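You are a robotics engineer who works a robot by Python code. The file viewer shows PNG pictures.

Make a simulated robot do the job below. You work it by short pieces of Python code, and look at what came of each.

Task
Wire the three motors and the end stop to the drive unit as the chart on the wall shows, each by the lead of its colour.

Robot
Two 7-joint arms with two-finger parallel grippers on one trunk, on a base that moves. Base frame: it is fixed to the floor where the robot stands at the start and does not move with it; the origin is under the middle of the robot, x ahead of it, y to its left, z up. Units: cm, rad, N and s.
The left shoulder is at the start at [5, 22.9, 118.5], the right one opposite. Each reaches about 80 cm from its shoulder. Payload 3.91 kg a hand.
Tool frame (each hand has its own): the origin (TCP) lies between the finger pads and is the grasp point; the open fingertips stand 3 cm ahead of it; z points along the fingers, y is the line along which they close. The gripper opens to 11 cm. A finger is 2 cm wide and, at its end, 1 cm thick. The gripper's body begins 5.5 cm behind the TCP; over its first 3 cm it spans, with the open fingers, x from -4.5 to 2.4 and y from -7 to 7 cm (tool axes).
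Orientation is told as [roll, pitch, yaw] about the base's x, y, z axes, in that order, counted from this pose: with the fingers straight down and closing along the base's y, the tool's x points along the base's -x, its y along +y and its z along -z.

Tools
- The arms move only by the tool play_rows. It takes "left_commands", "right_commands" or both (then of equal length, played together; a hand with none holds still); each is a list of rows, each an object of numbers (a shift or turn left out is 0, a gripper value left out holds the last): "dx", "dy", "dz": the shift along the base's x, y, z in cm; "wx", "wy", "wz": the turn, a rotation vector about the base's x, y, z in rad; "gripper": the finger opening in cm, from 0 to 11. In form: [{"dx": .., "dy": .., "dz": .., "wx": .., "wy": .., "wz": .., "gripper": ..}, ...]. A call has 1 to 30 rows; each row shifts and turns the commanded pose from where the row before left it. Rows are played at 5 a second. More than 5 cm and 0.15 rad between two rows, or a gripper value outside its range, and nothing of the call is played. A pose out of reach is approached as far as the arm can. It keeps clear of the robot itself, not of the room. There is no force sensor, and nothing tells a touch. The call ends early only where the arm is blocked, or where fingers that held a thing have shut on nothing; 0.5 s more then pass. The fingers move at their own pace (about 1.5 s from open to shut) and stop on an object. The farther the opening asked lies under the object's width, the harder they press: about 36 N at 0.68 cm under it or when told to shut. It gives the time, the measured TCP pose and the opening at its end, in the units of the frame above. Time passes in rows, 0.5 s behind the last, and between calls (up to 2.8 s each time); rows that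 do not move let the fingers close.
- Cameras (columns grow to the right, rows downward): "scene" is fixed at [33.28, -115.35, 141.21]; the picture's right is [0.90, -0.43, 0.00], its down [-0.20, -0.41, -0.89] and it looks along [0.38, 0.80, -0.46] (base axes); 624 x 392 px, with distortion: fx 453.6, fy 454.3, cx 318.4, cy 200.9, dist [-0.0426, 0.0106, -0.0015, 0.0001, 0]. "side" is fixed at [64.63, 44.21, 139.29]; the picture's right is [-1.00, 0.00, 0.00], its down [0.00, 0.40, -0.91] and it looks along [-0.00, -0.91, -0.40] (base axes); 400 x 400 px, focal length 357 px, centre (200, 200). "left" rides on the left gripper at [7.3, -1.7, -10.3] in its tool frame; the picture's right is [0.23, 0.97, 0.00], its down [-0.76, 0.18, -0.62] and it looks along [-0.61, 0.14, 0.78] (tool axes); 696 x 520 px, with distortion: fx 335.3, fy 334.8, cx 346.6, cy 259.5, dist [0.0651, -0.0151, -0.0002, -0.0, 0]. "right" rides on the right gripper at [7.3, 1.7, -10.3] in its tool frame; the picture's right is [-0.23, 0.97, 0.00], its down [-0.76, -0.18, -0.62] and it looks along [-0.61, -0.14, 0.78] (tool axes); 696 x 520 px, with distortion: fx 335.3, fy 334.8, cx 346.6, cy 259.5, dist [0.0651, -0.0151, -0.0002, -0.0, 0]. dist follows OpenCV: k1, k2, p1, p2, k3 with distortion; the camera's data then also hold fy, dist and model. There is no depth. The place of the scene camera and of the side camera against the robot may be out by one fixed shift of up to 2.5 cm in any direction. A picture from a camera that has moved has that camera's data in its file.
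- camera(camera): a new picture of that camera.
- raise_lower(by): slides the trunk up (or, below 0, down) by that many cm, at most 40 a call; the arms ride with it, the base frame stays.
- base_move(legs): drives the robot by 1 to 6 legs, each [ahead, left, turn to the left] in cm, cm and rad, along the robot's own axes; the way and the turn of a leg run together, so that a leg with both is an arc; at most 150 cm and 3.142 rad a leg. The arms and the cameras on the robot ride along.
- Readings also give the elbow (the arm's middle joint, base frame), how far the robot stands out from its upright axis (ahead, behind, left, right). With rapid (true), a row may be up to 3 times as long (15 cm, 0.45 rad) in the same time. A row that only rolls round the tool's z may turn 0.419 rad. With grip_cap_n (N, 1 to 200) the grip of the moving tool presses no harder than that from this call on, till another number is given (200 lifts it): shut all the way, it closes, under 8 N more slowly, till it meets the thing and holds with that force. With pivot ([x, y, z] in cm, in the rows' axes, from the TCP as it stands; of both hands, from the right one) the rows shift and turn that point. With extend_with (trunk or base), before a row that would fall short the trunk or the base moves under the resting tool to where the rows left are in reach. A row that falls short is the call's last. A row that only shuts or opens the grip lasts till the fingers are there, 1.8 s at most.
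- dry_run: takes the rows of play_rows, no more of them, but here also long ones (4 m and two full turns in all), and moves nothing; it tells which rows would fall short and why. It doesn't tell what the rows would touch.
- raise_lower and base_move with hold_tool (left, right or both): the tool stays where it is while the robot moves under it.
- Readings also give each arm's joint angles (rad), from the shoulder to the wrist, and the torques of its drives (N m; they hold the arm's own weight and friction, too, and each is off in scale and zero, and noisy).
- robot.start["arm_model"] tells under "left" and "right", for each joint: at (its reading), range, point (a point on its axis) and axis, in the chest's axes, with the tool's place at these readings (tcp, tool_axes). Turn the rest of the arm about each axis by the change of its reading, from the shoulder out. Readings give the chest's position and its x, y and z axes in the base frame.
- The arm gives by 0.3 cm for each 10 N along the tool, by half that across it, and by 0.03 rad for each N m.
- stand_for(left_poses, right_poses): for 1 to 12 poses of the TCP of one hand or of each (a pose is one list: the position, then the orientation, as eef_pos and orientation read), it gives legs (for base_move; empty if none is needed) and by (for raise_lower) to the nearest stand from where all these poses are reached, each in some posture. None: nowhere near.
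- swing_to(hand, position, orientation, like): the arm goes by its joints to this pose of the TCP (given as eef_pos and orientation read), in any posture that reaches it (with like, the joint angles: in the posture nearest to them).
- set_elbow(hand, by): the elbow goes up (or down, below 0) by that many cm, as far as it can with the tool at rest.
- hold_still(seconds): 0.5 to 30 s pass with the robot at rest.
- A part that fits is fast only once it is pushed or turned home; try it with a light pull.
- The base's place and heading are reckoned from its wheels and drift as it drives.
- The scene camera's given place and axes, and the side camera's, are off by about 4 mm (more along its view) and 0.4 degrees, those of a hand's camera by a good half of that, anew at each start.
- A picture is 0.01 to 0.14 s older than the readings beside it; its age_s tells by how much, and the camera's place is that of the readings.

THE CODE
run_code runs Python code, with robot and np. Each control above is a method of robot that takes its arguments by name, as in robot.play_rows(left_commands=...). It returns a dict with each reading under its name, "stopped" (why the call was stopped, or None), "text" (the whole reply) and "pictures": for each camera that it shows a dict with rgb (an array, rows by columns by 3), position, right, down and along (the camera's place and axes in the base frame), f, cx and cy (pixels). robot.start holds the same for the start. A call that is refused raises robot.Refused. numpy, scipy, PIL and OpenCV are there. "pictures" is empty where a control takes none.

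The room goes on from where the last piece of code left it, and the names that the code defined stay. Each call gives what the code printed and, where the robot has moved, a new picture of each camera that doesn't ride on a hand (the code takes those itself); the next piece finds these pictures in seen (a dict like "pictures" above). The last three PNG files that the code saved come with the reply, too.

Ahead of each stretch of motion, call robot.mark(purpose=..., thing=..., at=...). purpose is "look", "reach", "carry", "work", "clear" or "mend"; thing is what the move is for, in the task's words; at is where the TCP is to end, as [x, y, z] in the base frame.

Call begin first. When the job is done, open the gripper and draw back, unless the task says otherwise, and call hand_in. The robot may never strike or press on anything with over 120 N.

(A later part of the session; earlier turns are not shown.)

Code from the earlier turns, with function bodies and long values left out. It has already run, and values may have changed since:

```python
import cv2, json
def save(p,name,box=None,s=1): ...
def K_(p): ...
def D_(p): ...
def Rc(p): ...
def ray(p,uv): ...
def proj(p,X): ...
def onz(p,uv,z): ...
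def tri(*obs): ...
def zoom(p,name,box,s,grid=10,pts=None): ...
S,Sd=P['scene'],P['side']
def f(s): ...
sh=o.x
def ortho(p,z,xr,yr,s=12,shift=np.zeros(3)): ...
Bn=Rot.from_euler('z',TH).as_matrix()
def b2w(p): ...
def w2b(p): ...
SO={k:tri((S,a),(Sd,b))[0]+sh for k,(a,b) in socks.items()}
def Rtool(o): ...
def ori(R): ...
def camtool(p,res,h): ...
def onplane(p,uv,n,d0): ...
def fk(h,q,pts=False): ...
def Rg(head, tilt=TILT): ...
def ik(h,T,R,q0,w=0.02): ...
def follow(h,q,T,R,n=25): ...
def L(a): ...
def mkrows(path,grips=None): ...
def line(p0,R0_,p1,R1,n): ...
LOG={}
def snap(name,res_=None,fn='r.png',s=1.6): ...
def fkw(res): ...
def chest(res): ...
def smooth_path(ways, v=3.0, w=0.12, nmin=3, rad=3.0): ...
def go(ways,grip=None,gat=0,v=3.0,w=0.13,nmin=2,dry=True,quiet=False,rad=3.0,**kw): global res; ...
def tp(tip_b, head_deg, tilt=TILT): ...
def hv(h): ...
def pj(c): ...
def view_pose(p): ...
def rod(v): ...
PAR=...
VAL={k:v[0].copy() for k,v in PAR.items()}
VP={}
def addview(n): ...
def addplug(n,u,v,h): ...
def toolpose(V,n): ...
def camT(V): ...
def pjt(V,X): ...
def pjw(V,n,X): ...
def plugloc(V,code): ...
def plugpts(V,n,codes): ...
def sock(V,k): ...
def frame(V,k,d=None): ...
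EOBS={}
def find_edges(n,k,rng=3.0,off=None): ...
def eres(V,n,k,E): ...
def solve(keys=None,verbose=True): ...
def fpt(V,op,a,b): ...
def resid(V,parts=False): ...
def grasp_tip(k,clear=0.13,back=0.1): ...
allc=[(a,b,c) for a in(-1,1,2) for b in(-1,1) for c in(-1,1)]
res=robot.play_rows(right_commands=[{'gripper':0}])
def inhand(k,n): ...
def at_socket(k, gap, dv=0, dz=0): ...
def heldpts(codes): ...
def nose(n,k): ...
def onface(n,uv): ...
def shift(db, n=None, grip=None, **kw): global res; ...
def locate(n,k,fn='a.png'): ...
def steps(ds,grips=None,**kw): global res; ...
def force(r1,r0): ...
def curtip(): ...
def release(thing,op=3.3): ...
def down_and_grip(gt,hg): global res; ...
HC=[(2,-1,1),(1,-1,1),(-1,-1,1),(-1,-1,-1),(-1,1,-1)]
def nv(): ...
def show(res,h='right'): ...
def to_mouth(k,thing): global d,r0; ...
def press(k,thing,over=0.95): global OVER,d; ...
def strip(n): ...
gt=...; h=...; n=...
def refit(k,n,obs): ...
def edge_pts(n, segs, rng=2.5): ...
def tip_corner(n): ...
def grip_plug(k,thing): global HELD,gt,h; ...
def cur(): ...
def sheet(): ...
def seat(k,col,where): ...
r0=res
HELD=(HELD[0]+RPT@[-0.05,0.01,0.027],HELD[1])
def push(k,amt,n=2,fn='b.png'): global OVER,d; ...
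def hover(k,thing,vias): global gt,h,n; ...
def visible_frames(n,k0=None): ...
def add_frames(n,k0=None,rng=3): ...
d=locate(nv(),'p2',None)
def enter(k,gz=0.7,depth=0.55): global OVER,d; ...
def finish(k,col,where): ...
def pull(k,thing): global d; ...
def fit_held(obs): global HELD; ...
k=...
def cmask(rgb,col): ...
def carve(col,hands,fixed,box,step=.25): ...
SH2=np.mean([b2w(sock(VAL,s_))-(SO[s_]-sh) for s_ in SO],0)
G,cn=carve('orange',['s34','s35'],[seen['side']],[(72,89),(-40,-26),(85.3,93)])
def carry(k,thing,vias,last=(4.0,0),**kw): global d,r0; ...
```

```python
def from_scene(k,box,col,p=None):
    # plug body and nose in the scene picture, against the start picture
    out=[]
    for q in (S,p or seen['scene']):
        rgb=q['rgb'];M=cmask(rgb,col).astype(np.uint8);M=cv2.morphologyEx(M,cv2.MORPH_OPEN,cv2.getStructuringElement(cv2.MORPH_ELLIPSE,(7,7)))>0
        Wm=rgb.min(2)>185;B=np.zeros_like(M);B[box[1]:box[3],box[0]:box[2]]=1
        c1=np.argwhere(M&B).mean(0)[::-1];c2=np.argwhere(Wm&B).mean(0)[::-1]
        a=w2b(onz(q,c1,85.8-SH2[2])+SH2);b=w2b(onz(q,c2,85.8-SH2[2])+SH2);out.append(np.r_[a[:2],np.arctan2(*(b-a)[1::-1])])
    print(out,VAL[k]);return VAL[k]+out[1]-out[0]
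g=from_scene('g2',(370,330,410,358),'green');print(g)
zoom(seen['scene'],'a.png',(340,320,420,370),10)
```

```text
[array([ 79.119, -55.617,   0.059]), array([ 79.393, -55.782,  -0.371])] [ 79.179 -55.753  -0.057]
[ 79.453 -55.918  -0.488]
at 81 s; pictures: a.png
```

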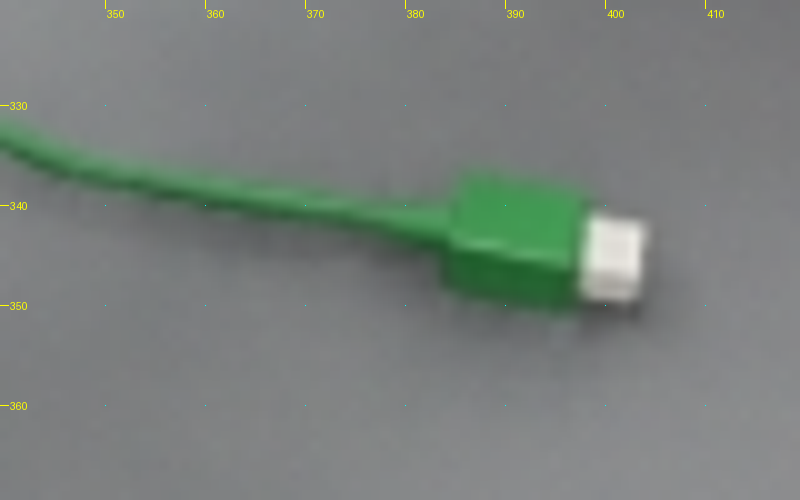

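```python
addplug('g2n',g[0],g[1],-25.5)
def hover(k,thing,vias,up=(-1.5,0,4.8)):
    global n,gt,h
    gt,h=grasp_tip(k);print(gt,h)
    robot.mark(purpose='reach',thing=thing,at=L(tp(gt,h)[0]))
    go([tp(curtip()+up,0)]+[tp(gt+dv,h+dh) for dv,dh in vias]+[tp(gt+[0,0,4]-1.0*hv(h),h)],grip=3.8,gat=4,w=0.14)
    n=nv();p=snap(n,fn='b.png',s=1.2);addview(n)
    zoom(p,'a.png',(290,95,390,195),8,pts=pjw(VAL,n,plugpts(VAL,k,allc)))
release('green plug in port 3',3.0)
hover('g2n','green lead',[(np.array([0,5,8.3]),4)])
```

```text
stopped None t 81.5 pos(b) [ 87.421 -31.218  92.29 ] open 2.97 q [1.049, 0.613, -1.004, 1.314, 0.826, -1.243, 0.579]
  err(b) [-0.152 -0.011 -0.007] fk err [-0.075  0.028  0.097]
[ 79.363 -55.875  85.863] -25.5
stopped None t 84.8 pos(b) [ 77.045 -54.703  92.33 ] open 3.76 q [0.801, 1.157, -0.848, 1.532, 0.927, -1.173, 0.789]
  rows 14 err(b) [-0.061  0.096 -0.131] fk err [ 0.061  0.109 -0.007] rot [0.    0.003 0.001]
at 85 s; pictures: scene, side, b.png, a.png
```

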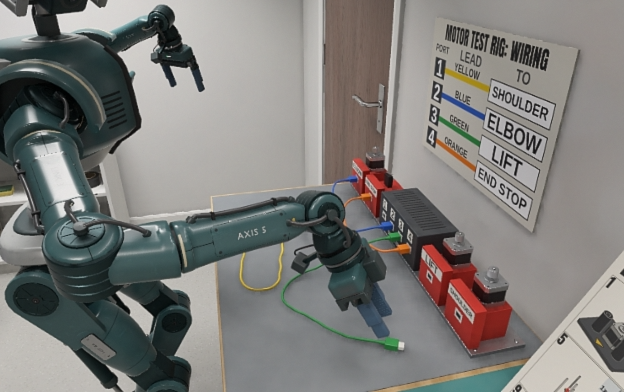

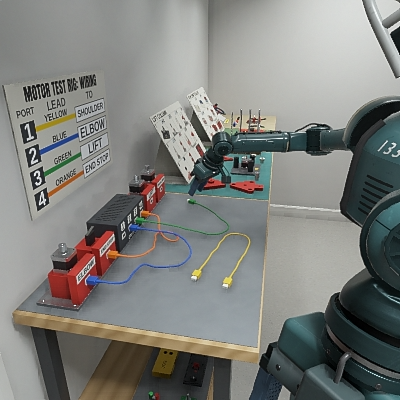

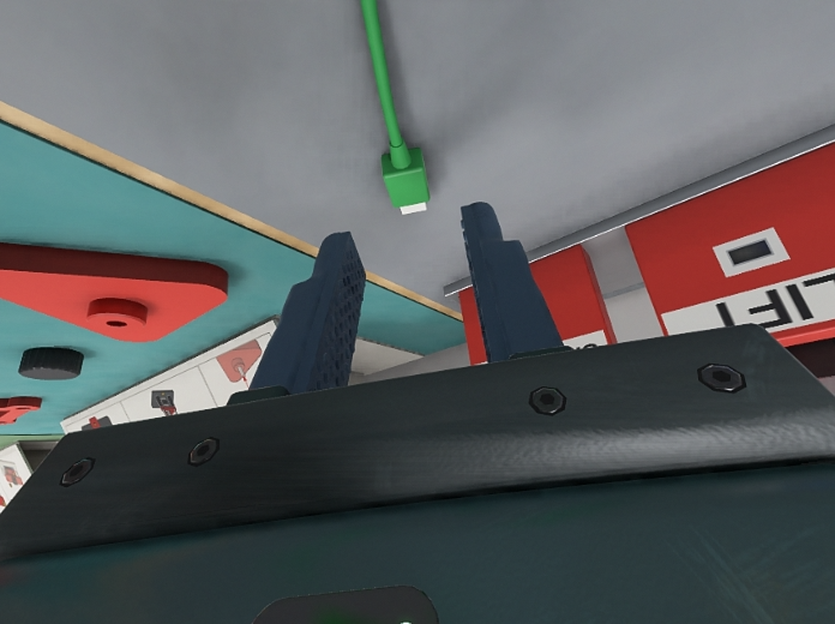

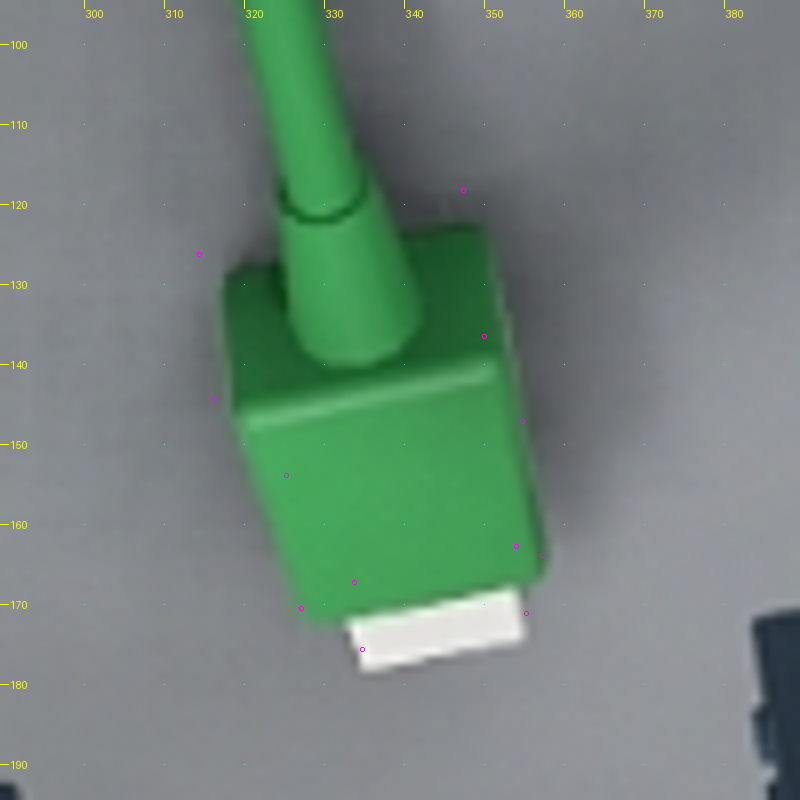

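```python
EOBS[n,'lift']=find_edges(n,'lift',3);solve(['v_'+n],verbose=['v_'+n])
k=refit('g2n',n,{(-1,-1,1):(318.7,147),(-1,1,1):(353,140),(1,-1,1):(327.5,173.2),(1,1,1):(358.3,166.8),(-1,-1,-1):(317,128.3),(-1,1,-1):(350.2,121.8),(2,-1,1):(334.7,178.3),(2,1,1):(355.2,174.2)})
def grip_plug(k,thing):
    global HELD,gt,h
    gt,h=grasp_tip(k,clear=0.16,back=0.1)
    robot.mark(purpose='reach',thing=thing,at=L(tp(gt,h)[0]))
    down_and_grip(gt,h)
    m=nv();p=snap(m,fn=None);addview(m);T,R=VP[m];print('tip centre',T+3*R[:,2],gt)
    HELD=inhand(k,m);HELD[0][1]=0.03
    tc=tip_corner(m);print(tc);fit_held({(2,-1,1):tc[0]})
    zoom(p,'a.png',(290,160,400,250),5,pts=pjt(VAL,heldpts(HC)))
def pull(k,thing):
    global d
    robot.mark(purpose='work',thing=thing,at=L(at_socket(k,-0.92)[0]))
    steps([[-(OVER+0.25)/3,0,0]]*3)
    F=force(res,r0);print('force',F);d=locate(nv(),k,'c.png');return F
grip_plug(k,'green lead')
if 1.45<res['right_opening']<1.7:
    carry('lift','green lead to the lift motor',[tp(gt+[1.5,1,3.6],h+5)],last=(3.0,0.04))
```

```text
v_s41 [-0.013, -0.0269, -0.0296, -0.0002, 0.0003, -0.0001] +- [0.035 0.015 0.02  0.001 0.001 0.001]
{}
g2ns41 [79.6326, -55.9989, -0.4889] +- [0.018 0.016 0.009]
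{}
stopped None t 86.6 pos(b) [ 78.094 -55.217  88.51 ] open 1.58 q [0.768, 1.084, -0.866, 1.429, 0.857, -1.11, 0.827]
tip centre [ 79.454 -55.92   85.908] [ 79.544 -55.952  85.893]
plug in tool [-0.11   0.015  3.199] rel. to fingertips [ 0.195  0.015 -0.118] tilt 30.01550358123254
((np.float64(340.1), np.float64(231.48)), np.float64(4.2))
held shift [ 0.01  -0.011  0.089 -0.005] res [ 0.018 -0.276]
stopped None t 89.1 pos(b) [ 86.539 -45.224  92.31 ] open 1.58 q [1.002, 0.829, -0.906, 1.211, 1.014, -1.133, 0.265]
  rows 10 err(b) [-0.029  0.182 -0.063] fk err [0.064 0.064 0.013] rot [ 0.003 -0.001 -0.001]
{'lift': 8, 'shoulder': 36}
v_s43 [-0.0139, -0.0114, -0.0728, 0.0004, 0.0002, 0.0] +- [0.022 0.015 0.014 0.001 0.001 0.001]
{}
nose - socket [-0.629  0.036 -0.052] axis [ 1.     0.002 -0.   ]
((np.float64(340.2), np.float64(231.56)), np.float64(4.3))
at 89 s; pictures: scene, side, a.png, c.png, b.png
```

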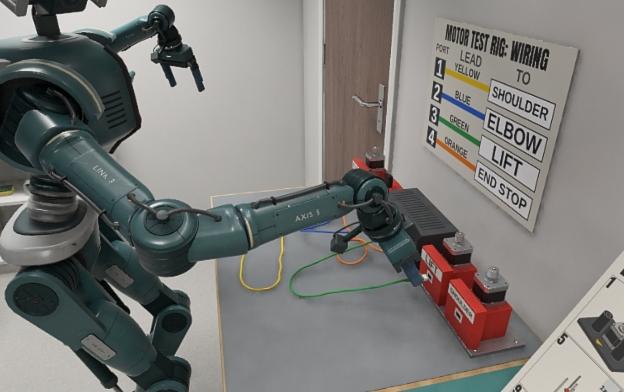

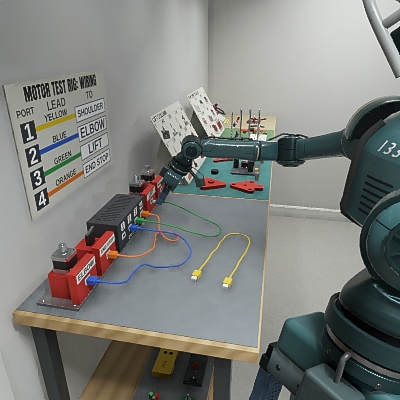

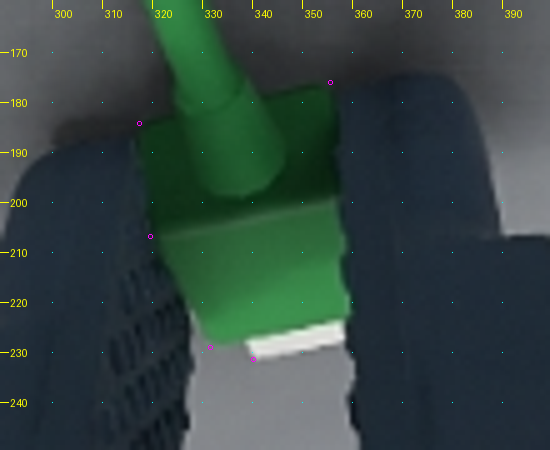

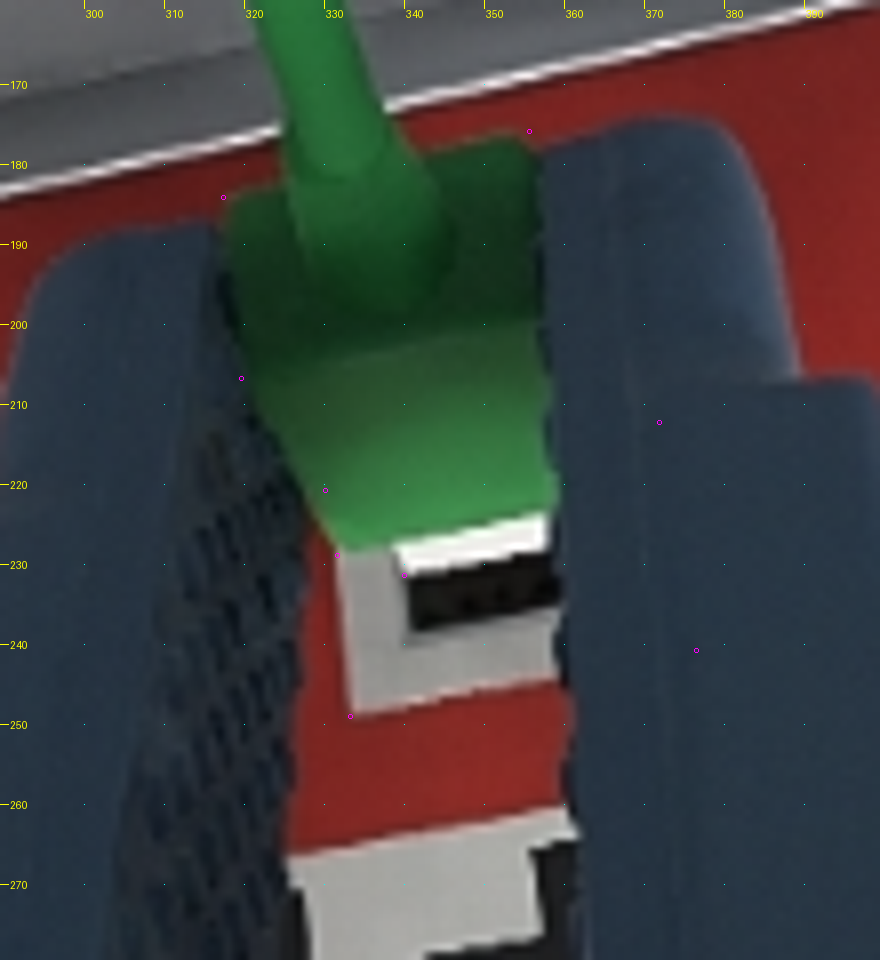

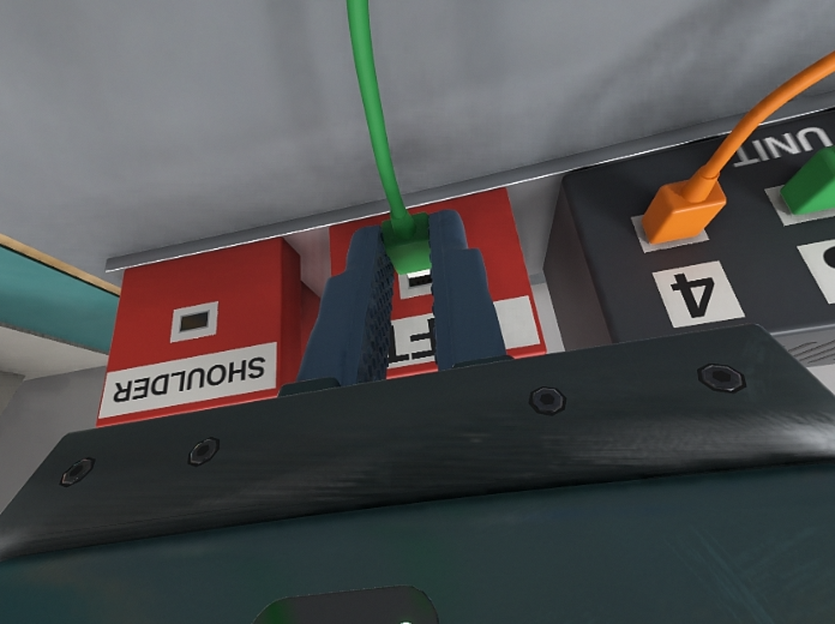

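```python
F=enter('lift',gz=0.5)
if d[0]>0.18: finish('lift','green','the lift motor')
```

```text
stopped None t 90.1 pos(b) [ 87.457 -45.357  92.27 ] open 1.58 q [1.026, 0.794, -0.906, 1.148, 1.016, -1.136, 0.234]
  err(b) [-0.291  0.081 -0.129] fk err [-0.144  0.047 -0.083]
force [ 4.379  0.348 -0.313]
{'shoulder': 36, 'lift': 4}
v_s44 [-0.0588, -0.0624, 0.012, 0.0001, 0.0001, -0.0007] +- [0.028 0.024 0.016 0.001 0.001 0.001]
{}
nose - socket [ 0.279 -0.057 -0.02 ] axis [ 1.     0.001 -0.007]
over 0.27120028542189134 [226.3 228.4 230.2 238.6 255.2 271.5]
stopped None t 91.0 pos(b) [ 88.14  -45.396  92.5  ] open 1.58 q [1.056, 0.754, -0.909, 1.073, 1.021, -1.148, 0.197]
  err(b) [-0.898  0.037  0.101] fk err [-0.875 -0.025  0.162]
force [21.246 -1.758 -3.29 ]
{'shoulder': 36}
v_s45 [-0.0214, 0.0132, -0.0498, 0.0004, 0.0001, -0.0002] +- [0.027 0.024 0.019 0.001 0.001 0.001]
{}
nose - socket [ 0.875 -0.017  0.008] axis [ 1.     0.001 -0.022]
over 0.9647018121195451 [226.7 230.1 231.8 248.9 253.7 263.2 265.5 270.8]
stopped None t 91.8 pos(b) [ 88.05  -45.456  92.28 ] open 1.58 q [1.026, 0.787, -0.901, 1.136, 1.009, -1.122, 0.227]
  err(b) [ 0.227 -0.019 -0.119] fk err [ 0.225  0.059 -0.093]
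force [-6.112  0.537  1.14 ]
{'shoulder': 36}
v_s46 [-0.0091, -0.0108, 0.0291, -0.0002, 0.0, -0.0001] +- [0.027 0.024 0.018 0.001 0.001 0.001]
{}
nose - socket [ 0.899 -0.035  0.002] axis [1.    0.003 0.007]
[226.8 230.  231.9 249.4 254.2 264.  266.2 271.6]
at 92 s; pictures: scene, side, sheet.png
```

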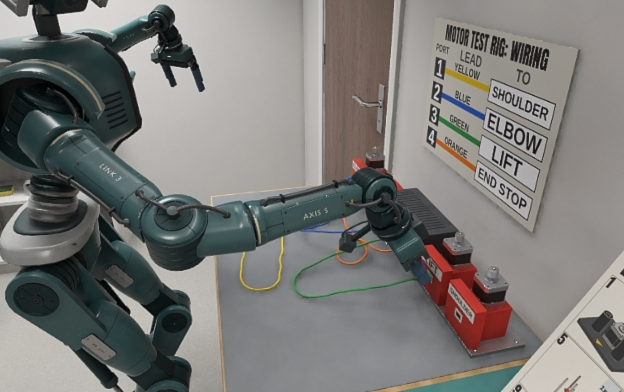

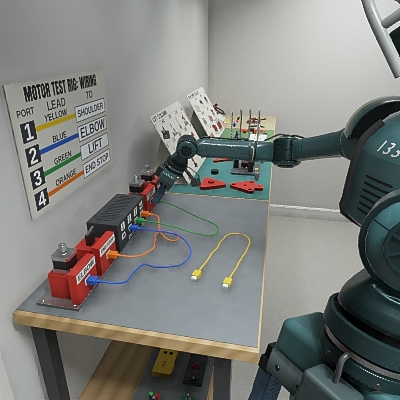

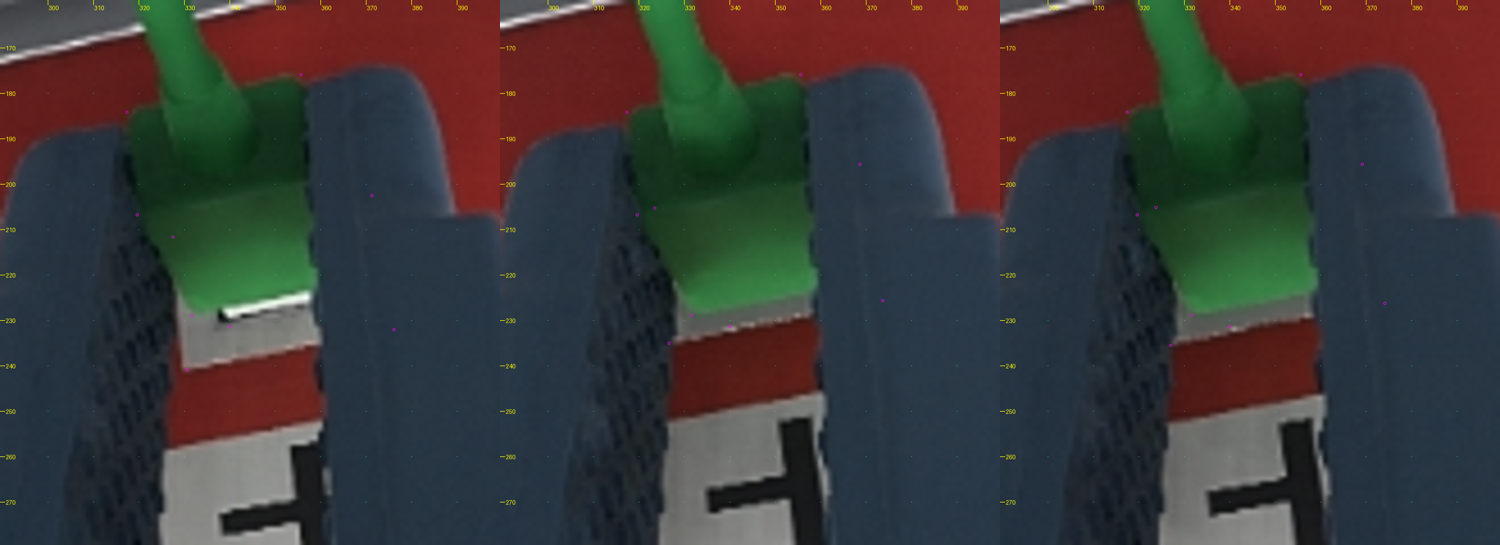

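```python
release('green plug in the lift motor')
hover('y2','yellow lead',[(np.array([3,-6,8.5]),-10)],up=(-2.2,0,5))
```

```text
stopped None t 92.5 pos(b) [ 87.574 -45.526  92.33 ] open 3.23 q [1.026, 0.789, -0.904, 1.141, 1.005, -1.134, 0.23]
  err(b) [-0.249 -0.089 -0.069] fk err [-0.151 -0.093 -0.182]
[ 68.566 -13.953  85.863] 79.89345045726726
stopped None t 96.4 pos(b) [ 68.109 -16.219  92.46 ] open 3.8 q [0.913, 0.749, -1.044, 1.868, 1.356, -1.269, -0.456]
  rows 17 err(b) [-0.018  0.196 -0.001] fk err [-0.014  0.154  0.014] rot [-0.003  0.     0.001]
at 96 s; pictures: scene, side, b.png, a.png
```

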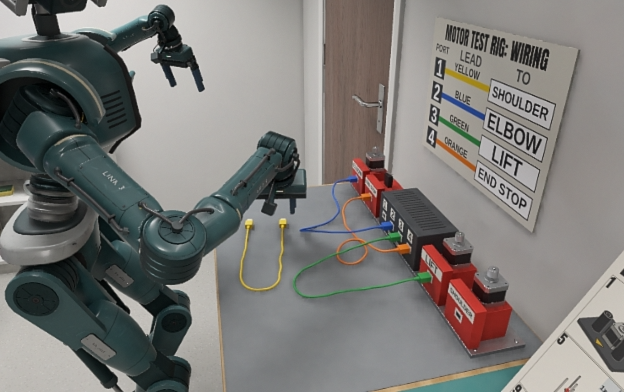

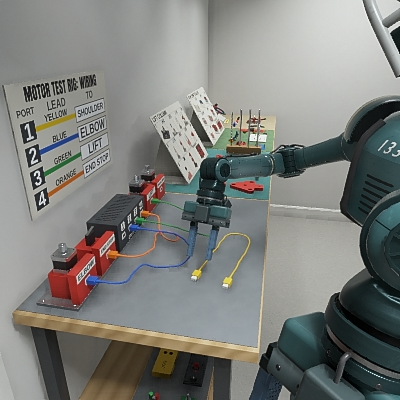

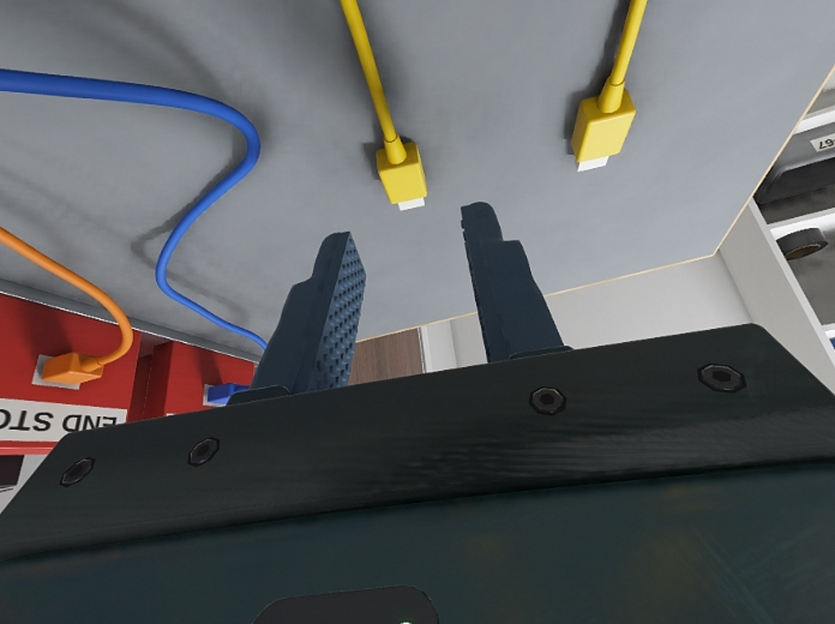

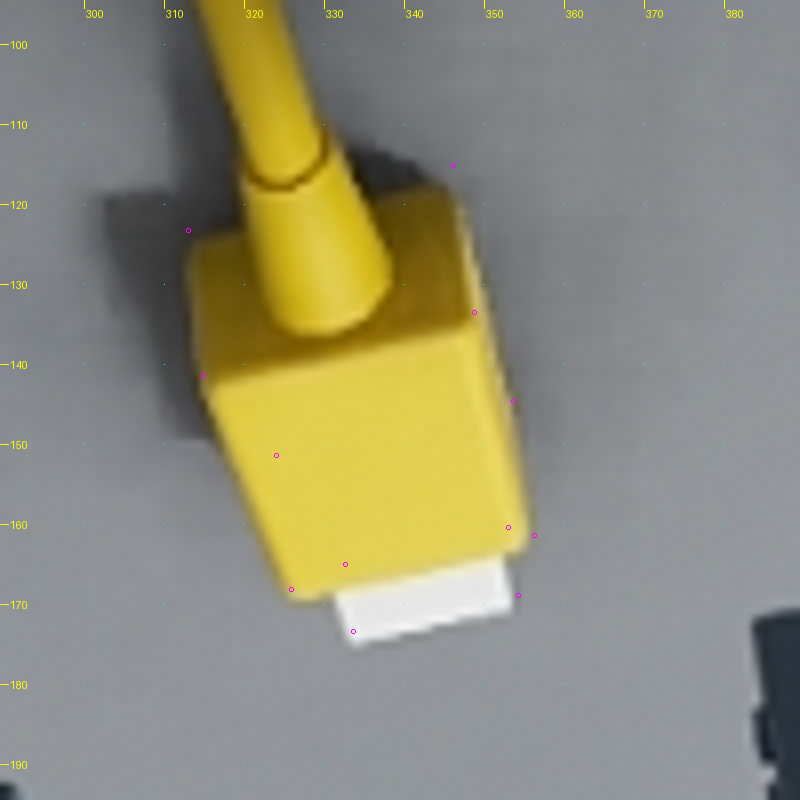

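```python
k=refit('y2',n,{(-1,-1,1):(314.5,143),(-1,1,1):(349,135.3),(1,-1,1):(325.6,170),(1,1,1):(356,162.8),(-1,-1,-1):(312.7,124.8),(-1,1,-1):(346.3,117),(2,-1,1):(333.3,175),(2,1,1):(353.6,170.4)})
grip_plug(k,'yellow lead')
if 1.45<res['right_opening']<1.7:
    carry('shoulder','yellow lead to the shoulder motor',[tp(gt+[0.5,-1,6.5],h-8),tp([76,-34,96.5],30),tp([82,-53.5,92.5],3)],last=(2.8,0.04))
```

```text
y2s47 [68.6407, -13.7535, 1.3863] +- [0.014 0.018 0.009]
{}
stopped None t 98.2 pos(b) [ 68.352 -15.289  88.44 ] open 1.57 q [0.855, 0.703, -1.082, 1.805, 1.288, -1.201, -0.478]
tip centre [ 68.576 -13.772  85.824] [ 68.622 -13.852  85.893]
plug in tool [-0.009 -0.06   3.044] rel. to fingertips [ 0.03  -0.06  -0.033] tilt 29.693702641211704
((np.float64(339.4), np.float64(230.12)), np.float64(4.6))
held shift [ 0.001 -0.009  0.012 -0.001] res [ 0.051 -0.044]
stopped None t 103.8 pos(b) [ 86.704 -56.105  92.37 ] open 1.57 q [1.058, 0.857, -0.853, 0.885, 1.173, -1.082, -0.11]
  rows 26 err(b) [-0.08   0.025  0.002] fk err [-0.085 -0.106  0.067] rot [-0.003  0.002 -0.003]
{'shoulder': 9}
v_s49 [-0.0302, -0.011, -0.0602, 0.0, 0.0002, -0.0] +- [0.036 0.014 0.02  0.001 0.001 0.001]
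{}
nose - socket [-0.706 -0.063  0.026] axis [ 1.     0.001 -0.003]
((np.float64(339.7), np.float64(230.16)), np.float64(4.6))
at 104 s; pictures: scene, side, a.png, c.png, b.png
```

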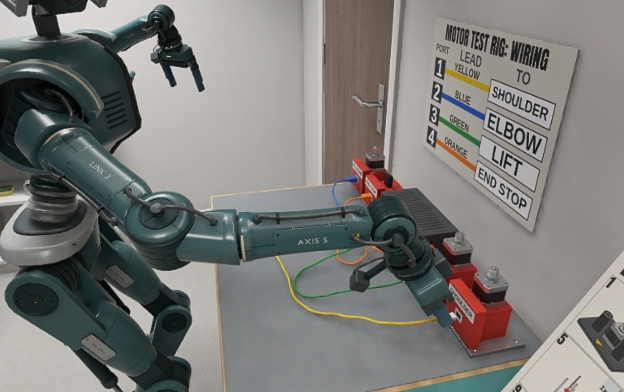

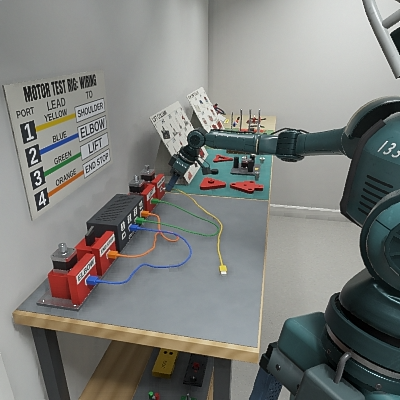

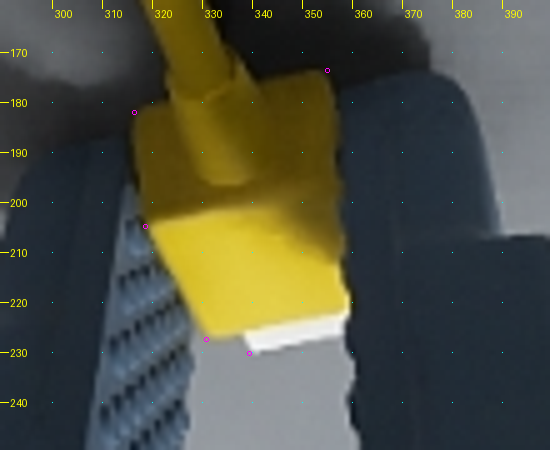

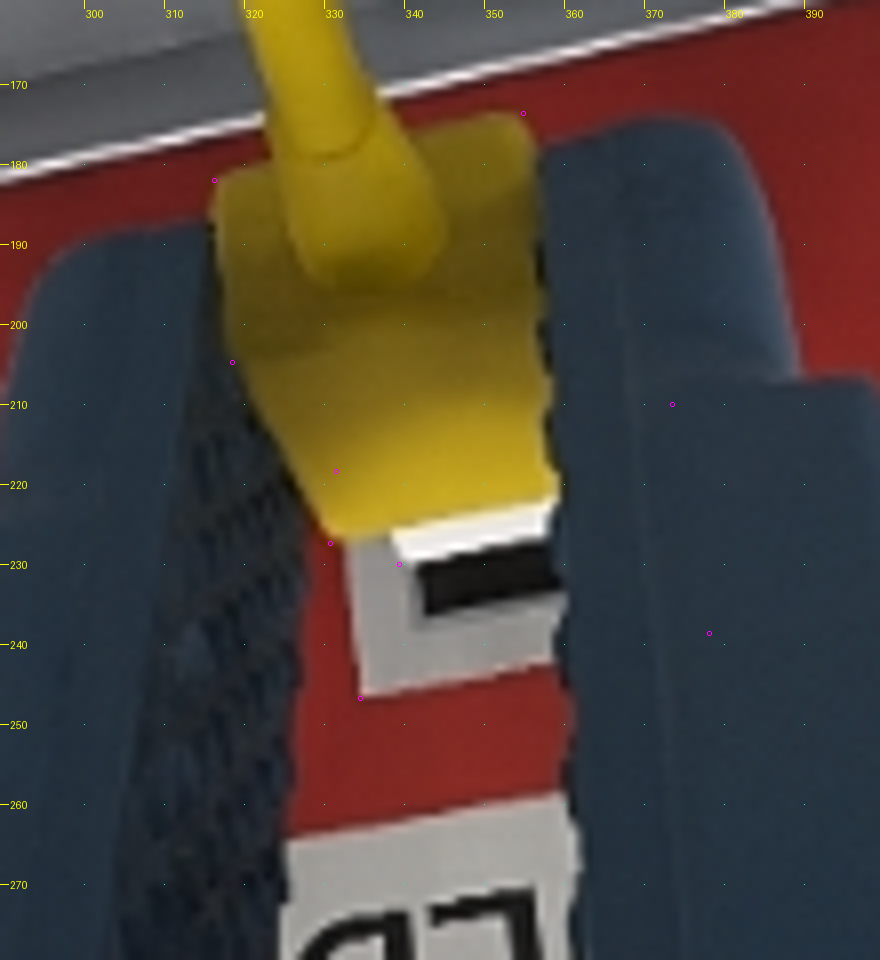

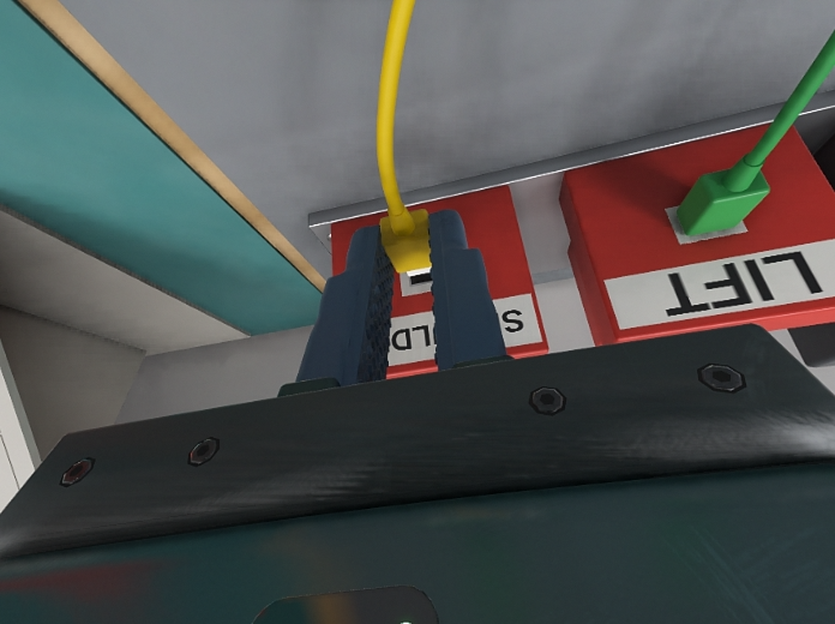

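```python
d[1]+=0.012
F=enter('shoulder',gz=1.0)
if d[0]>0.16 and F[0]<9: finish('shoulder','yellow','the shoulder motor')
```

```text
stopped None t 105.2 pos(b) [ 87.746 -56.15   92.37 ] open 1.57 q [1.101, 0.803, -0.857, 0.784, 1.166, -1.084, -0.159]
  err(b) [-0.294 -0.076  0.028] fk err [-0.377 -0.083 -0.06 ]
force [ 5.314 -0.359 -0.667]
{}
v_s50 [0.0, 0.0, 0.0, 0.0, 0.0, 0.0] +- [0.04  0.04  0.04  0.001 0.001 0.001]
{}
nose - socket [ 0.316 -0.049 -0.019] axis [ 1.     0.003 -0.01 ]
over 0.23417371474883247 [224.5 226.5 229.6 234.8 236.6 253.5 265.4 267.9]
stopped None t 106.0 pos(b) [ 88.344 -56.126  92.41 ] open 1.57 q [1.141, 0.75, -0.859, 0.682, 1.162, -1.091, -0.208]
  err(b) [-0.986 -0.056  0.068] fk err [-0.932  0.145 -0.042]
force [20.058 -3.873 -4.049]
{}
v_s51 [0.0, 0.0, 0.0, 0.0, 0.0, 0.0] +- [0.04  0.04  0.04  0.001 0.001 0.001]
{}
nose - socket [ 0.902  0.071 -0.065] axis [ 1.     0.002 -0.024]
over 0.9381548724236237 [224.9 228.5 230.2 247.4 259.3 262.3]
stopped None t 106.9 pos(b) [ 88.364 -56.122  92.44 ] open 1.57 q [1.103, 0.792, -0.85, 0.77, 1.161, -1.068, -0.168]
  err(b) [ 0.222 -0.048  0.098] fk err [ 0.152  0.062 -0.001]
force [-3.555  1.285 -0.555]
{}
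v_s52 [0.0, 0.0, 0.0, 0.0, 0.0, 0.0] +- [0.04  0.04  0.04  0.001 0.001 0.001]
{}
nose - socket [0.925 0.013 0.052] axis [1.    0.003 0.004]
[224.9 228.4 230.3 248.  259.9 262.9]
at 107 s; pictures: scene, side, sheet.png
```

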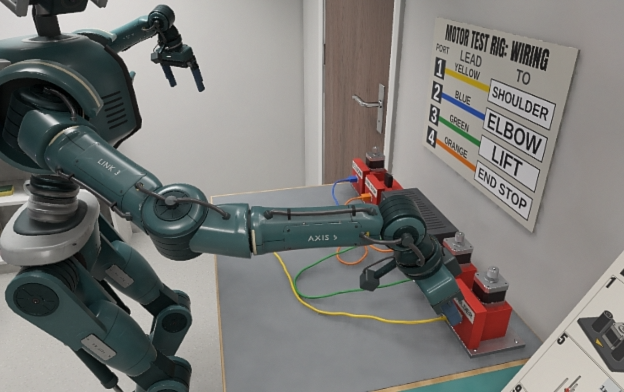

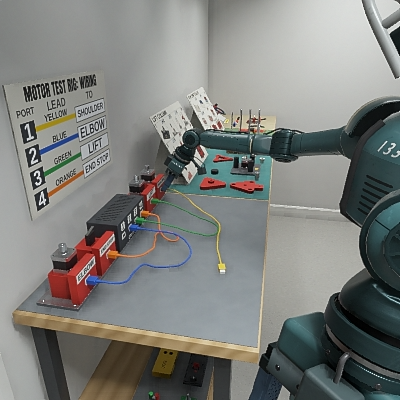

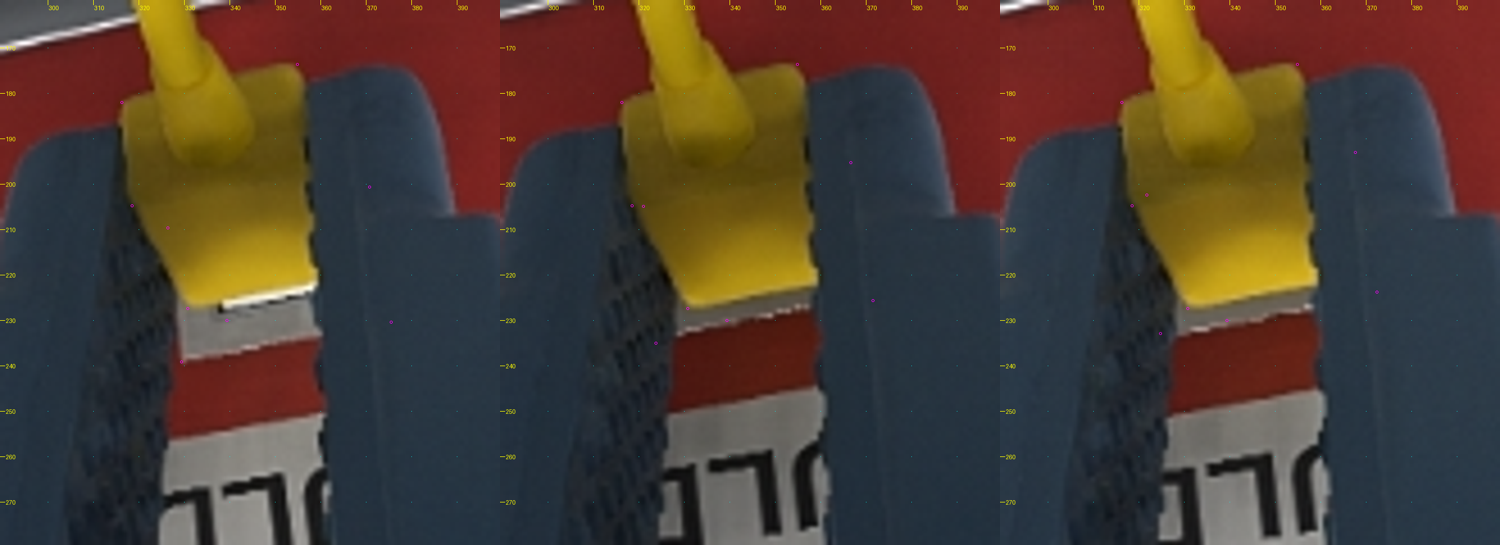

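```python
def side_plug(q,box,col):
    rgb=q['rgb'];M=cmask(rgb,col).astype(np.uint8);M=cv2.morphologyEx(M,cv2.MORPH_OPEN,np.ones((3,5),np.uint8))>0
    Wm=rgb.min(2)>190;B=np.zeros_like(M);B[box[1]:box[3],box[0]:box[2]]=1
    c1=np.argwhere(M&B).mean(0)[::-1];c2=np.argwhere(Wm&B).mean(0)[::-1]
    a=w2b(onz(q,c1,86.1-SH2[2])+SH2);b=w2b(onz(q,c2,86.1-SH2[2])+SH2);return np.r_[a[:2],np.arctan2(*(b-a)[1::-1])]
a0=side_plug(Sd,(218,273,236,290),'yellow');a1=side_plug(seen['side'],(212,258,234,278),'yellow');print(a0,a1,VAL['y1'],VAL['y1']+a1-a0)
g=VAL['y1']+a1-a0
zoom(seen['side'],'a.png',(200,235,245,285),14)
```

```text
[ 60.92  -12.506   1.398] [ 63.259 -18.085   1.796] [ 60.685 -12.372   1.371] [ 63.023 -17.951   1.769]
at 107 s; pictures: a.png
```

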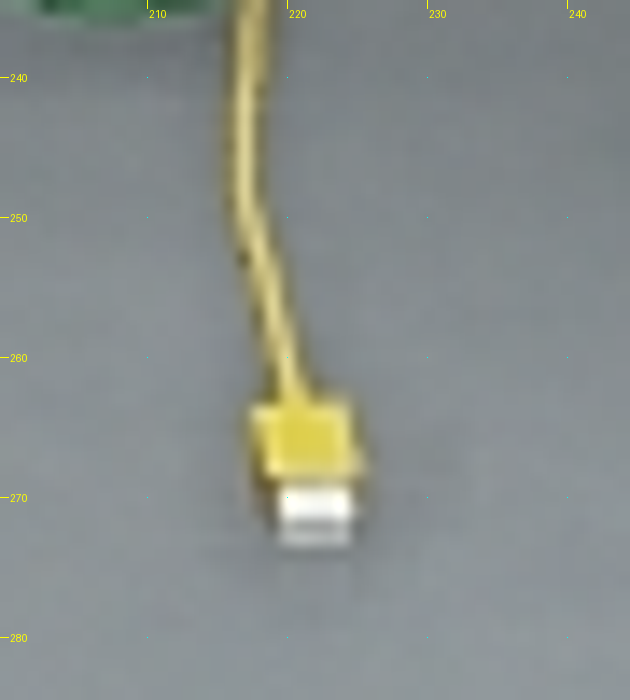

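```python
addplug('y1n',g[0],g[1],105)
release('yellow plug in the shoulder motor')
hover('y1n','yellow lead',[(np.array([4,-7,8.5]),-12)],up=(-2.4,0,5))
```

```text
stopped None t 107.5 pos(b) [ 87.98  -56.193  92.07 ] open 3.28 q [1.1, 0.794, -0.85, 0.773, 1.162, -1.075, -0.168]
  err(b) [-0.162 -0.119 -0.272] fk err [-0.173 -0.13  -0.027]
[ 63.049 -18.048  85.863] 105.00000000000001
stopped None t 111.7 pos(b) [ 63.609 -20.36   92.39 ] open 3.77 q [0.853, 0.845, -0.97, 1.897, 1.566, -1.426, -0.953]
  rows 19 err(b) [-0.087  0.103 -0.071] fk err [-0.252  0.036  0.012] rot [-0.007 -0.004 -0.003]
at 112 s; pictures: scene, side, b.png, a.png
```

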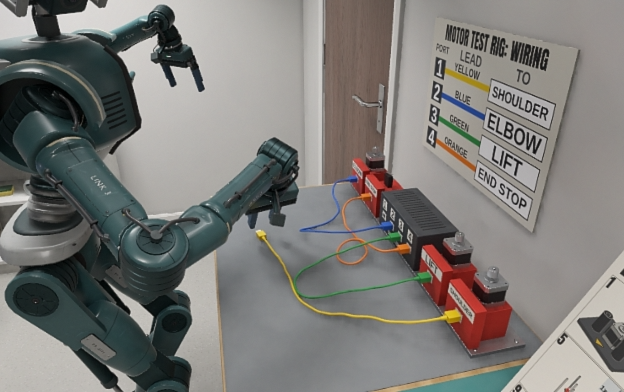

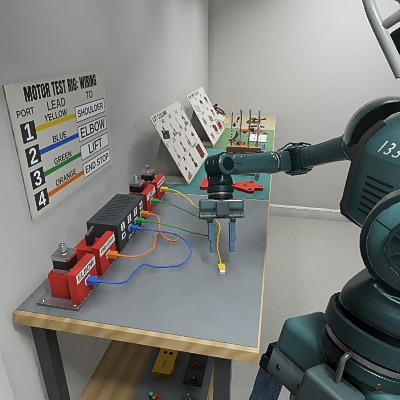

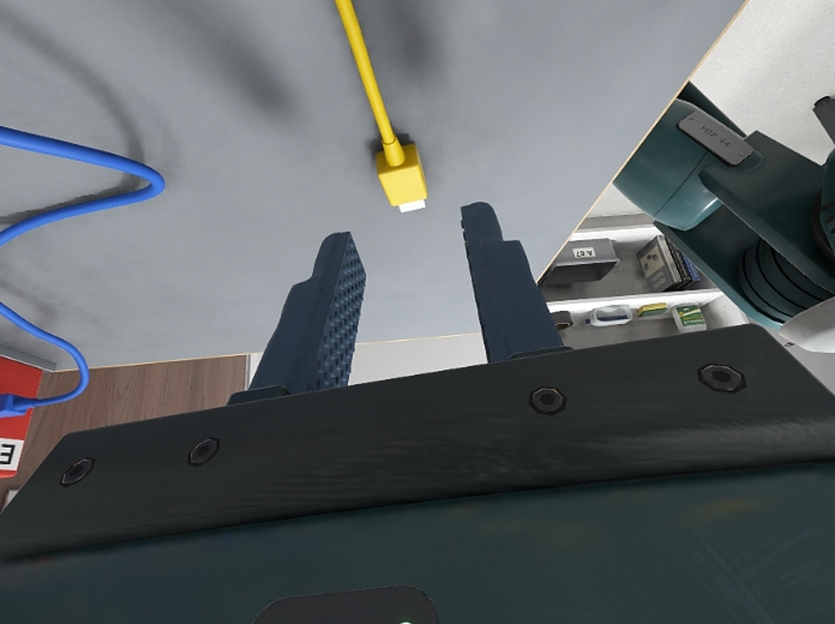

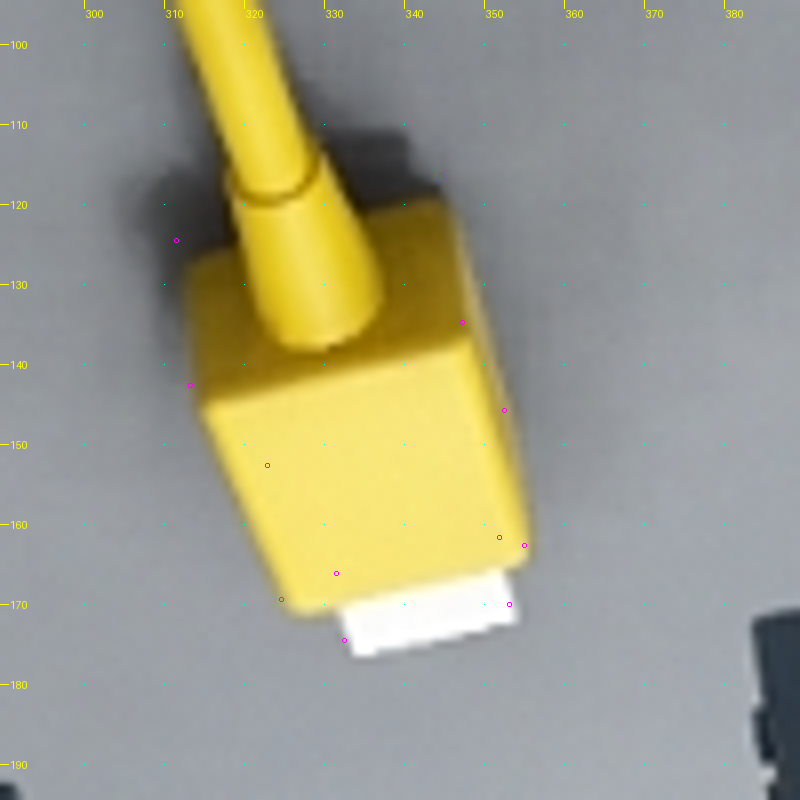

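```python
k=refit('y1n',n,{(-1,-1,1):(314,145.3),(-1,1,1):(348.5,136.8),(1,-1,1):(326,171.8),(1,1,1):(356.2,164.5),(-1,-1,-1):(312.3,127.2),(-1,1,-1):(345.8,118.7),(2,-1,1):(333.8,176.7),(2,1,1):(354.3,172.1)})
grip_plug(k,'yellow lead')
if 1.45<res['right_opening']<1.7:
    carry('p1','yellow lead to port 1',[tp(gt+[1.5,-1.5,6.5],h-12),tp([80,-22.3,93],6)],last=(2.8,0.04))
```

```text
y1ns53 [62.9644, -17.7817, 1.8406] +- [0.014 0.019 0.009]
{}
stopped None t 113.6 pos(b) [ 63.165 -19.227  88.53 ] open 1.57 q [0.794, 0.81, -1.011, 1.859, 1.497, -1.363, -0.99]
tip centre [ 62.762 -17.855  85.955] [ 62.991 -17.878  85.893]
plug in tool [ 0.067 -0.214  3.152] rel. to fingertips [ 0.018 -0.214 -0.165] tilt 29.671654662820796
((np.float64(338.4), np.float64(228.22)), np.float64(5.0))
held shift [ 0.    -0.043  0.034 -0.002] res [ 0.247 -0.134]
stopped None t 118.2 pos(b) [ 86.654 -21.987  92.58 ] open 1.57 q [1.031, 0.419, -0.981, 1.332, 0.67, -1.36, 0.712]
  rows 21 err(b) [-0.03  -0.015  0.1  ] fk err [-0.032 -0.097  0.07 ] rot [-0.     0.002  0.001]
{'p1': 4}
v_s55 [-0.0201, -0.0001, -0.042, -0.0, 0.0001, 0.0] +- [0.037 0.04  0.021 0.001 0.001 0.001]
{}
nose - socket [-0.665 -0.102  0.053] axis [ 1.     0.004 -0.001]
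((np.float64(339.1), np.float64(227.98)), np.float64(5.0))
at 118 s; pictures: scene, side, a.png, c.png, b.png
```

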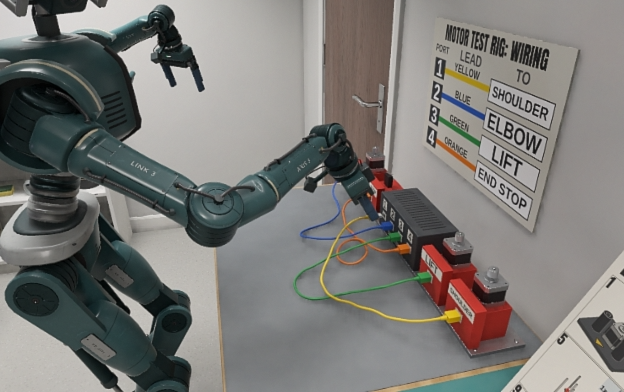

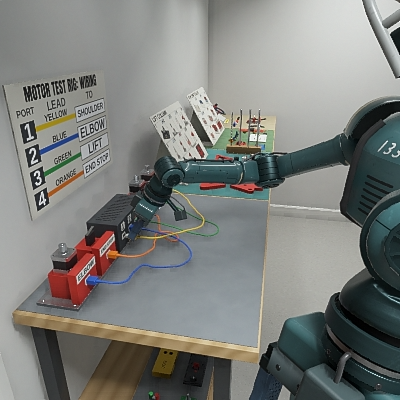

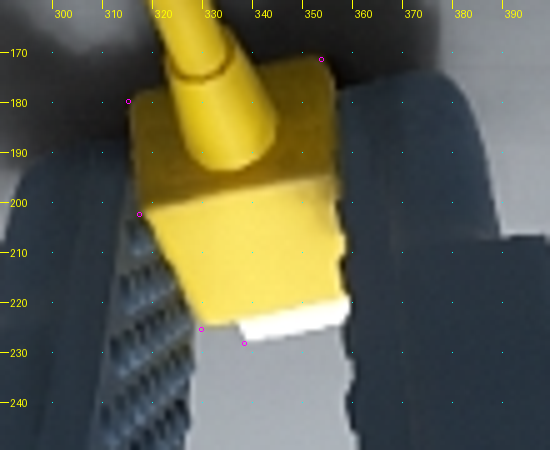

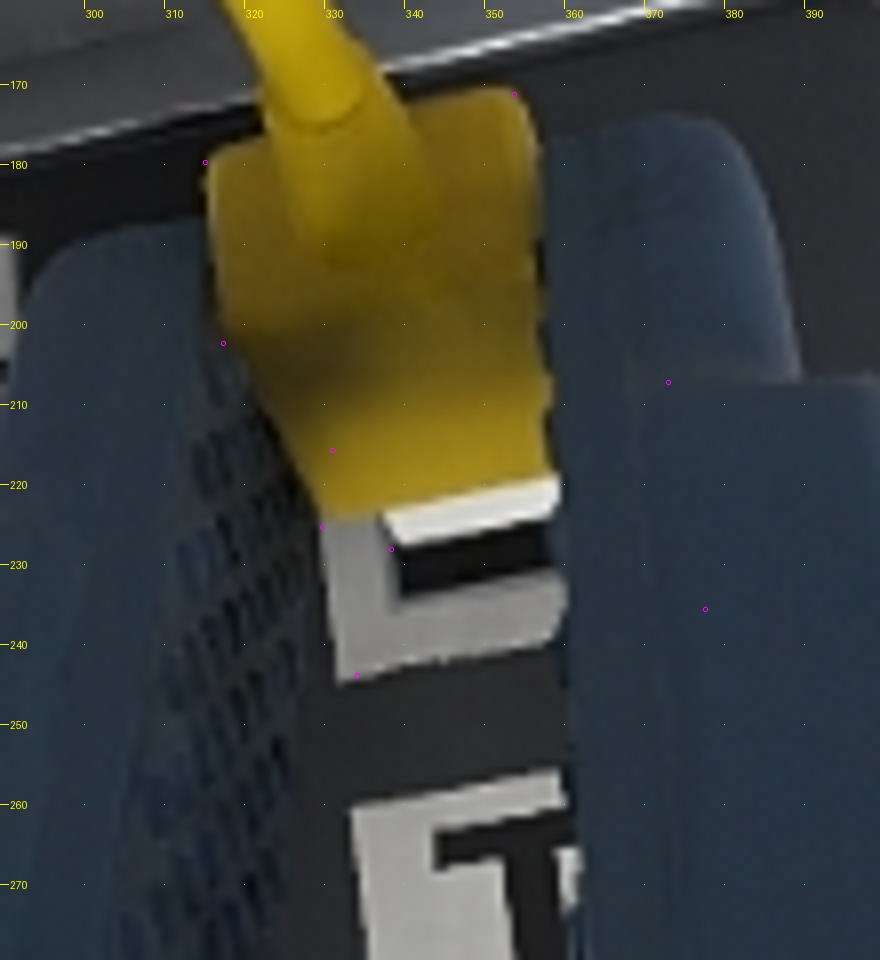

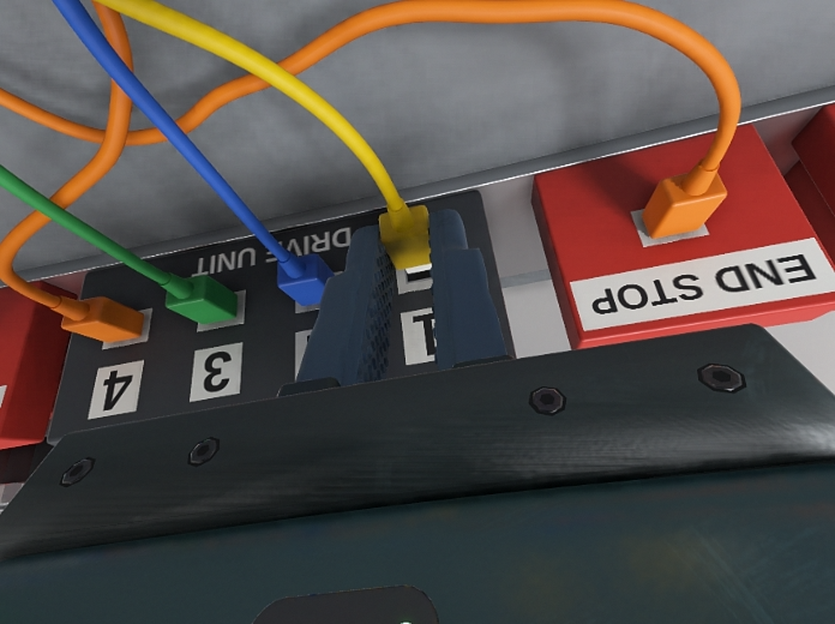

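```python
m=cur()
PAR['v_'+m]=(np.zeros(6),np.r_[[.08]*3,[.001]*3])
EOBS[m,'p1']+=[(3,.2,np.array([331.35,239.])),(3,.5,np.array([330.6,231.]))]
solve(['v_'+m],verbose=False)
for it in range(2):
    EOBS[m,'p1']=[x for x in find_edges(m,'p1',1.5) if x[0] in(2,3) and x[2][0]<356 and x[2][1]>227]
    for k_,es in (('p4',(1,2)),('p3',(2,)),('endstop',(2,3))):
        EOBS[m,k_]=[x for x in find_edges(m,k_,1.5) if x[0] in es]
    solve(['v_'+m],verbose=['v_'+m])
print({k_:len(v) for (mm,k_),v in EOBS.items() if mm==m})
HELD=(HELD[0],HELD[1]-0.012)
fit_held({(2,-1,1):(339.2,228.0),(-1,-1,-1):(314.8,178.3),(-1,1,-1):(354.3,169.7),(1,-1,1):(330,225)})
d=nose(m,'p1')
zoom(LOG[m],'a.png',(60,150,620,310),2.6,grid=20,pts=np.concatenate([pjw(VAL,m,frame(VAL,k_)) for k_ in('p1','p3','p4','endstop')]+[pjt(VAL,heldpts(HC))]))
```

```text
v_s55 [0.055, 0.1131, -0.0847, -0.0, 0.0, 0.0] +- [0.024 0.011 0.015 0.001 0.001 0.001]
{}
v_s55 [0.0563, 0.1128, -0.0883, 0.0001, 0.0, -0.0] +- [0.024 0.011 0.014 0.001 0.001 0.001]
{}
{'p1': 10, 'p4': 1, 'p3': 0, 'endstop': 13}
held shift [-0.014  0.031 -0.033 -0.007] res [-1.048 -0.159  1.712  0.43   0.127  0.679  0.511 -0.327]
nose - socket [-0.602  0.042  0.011] axis [1.    0.004 0.018]
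at 118 s; pictures: a.png
```

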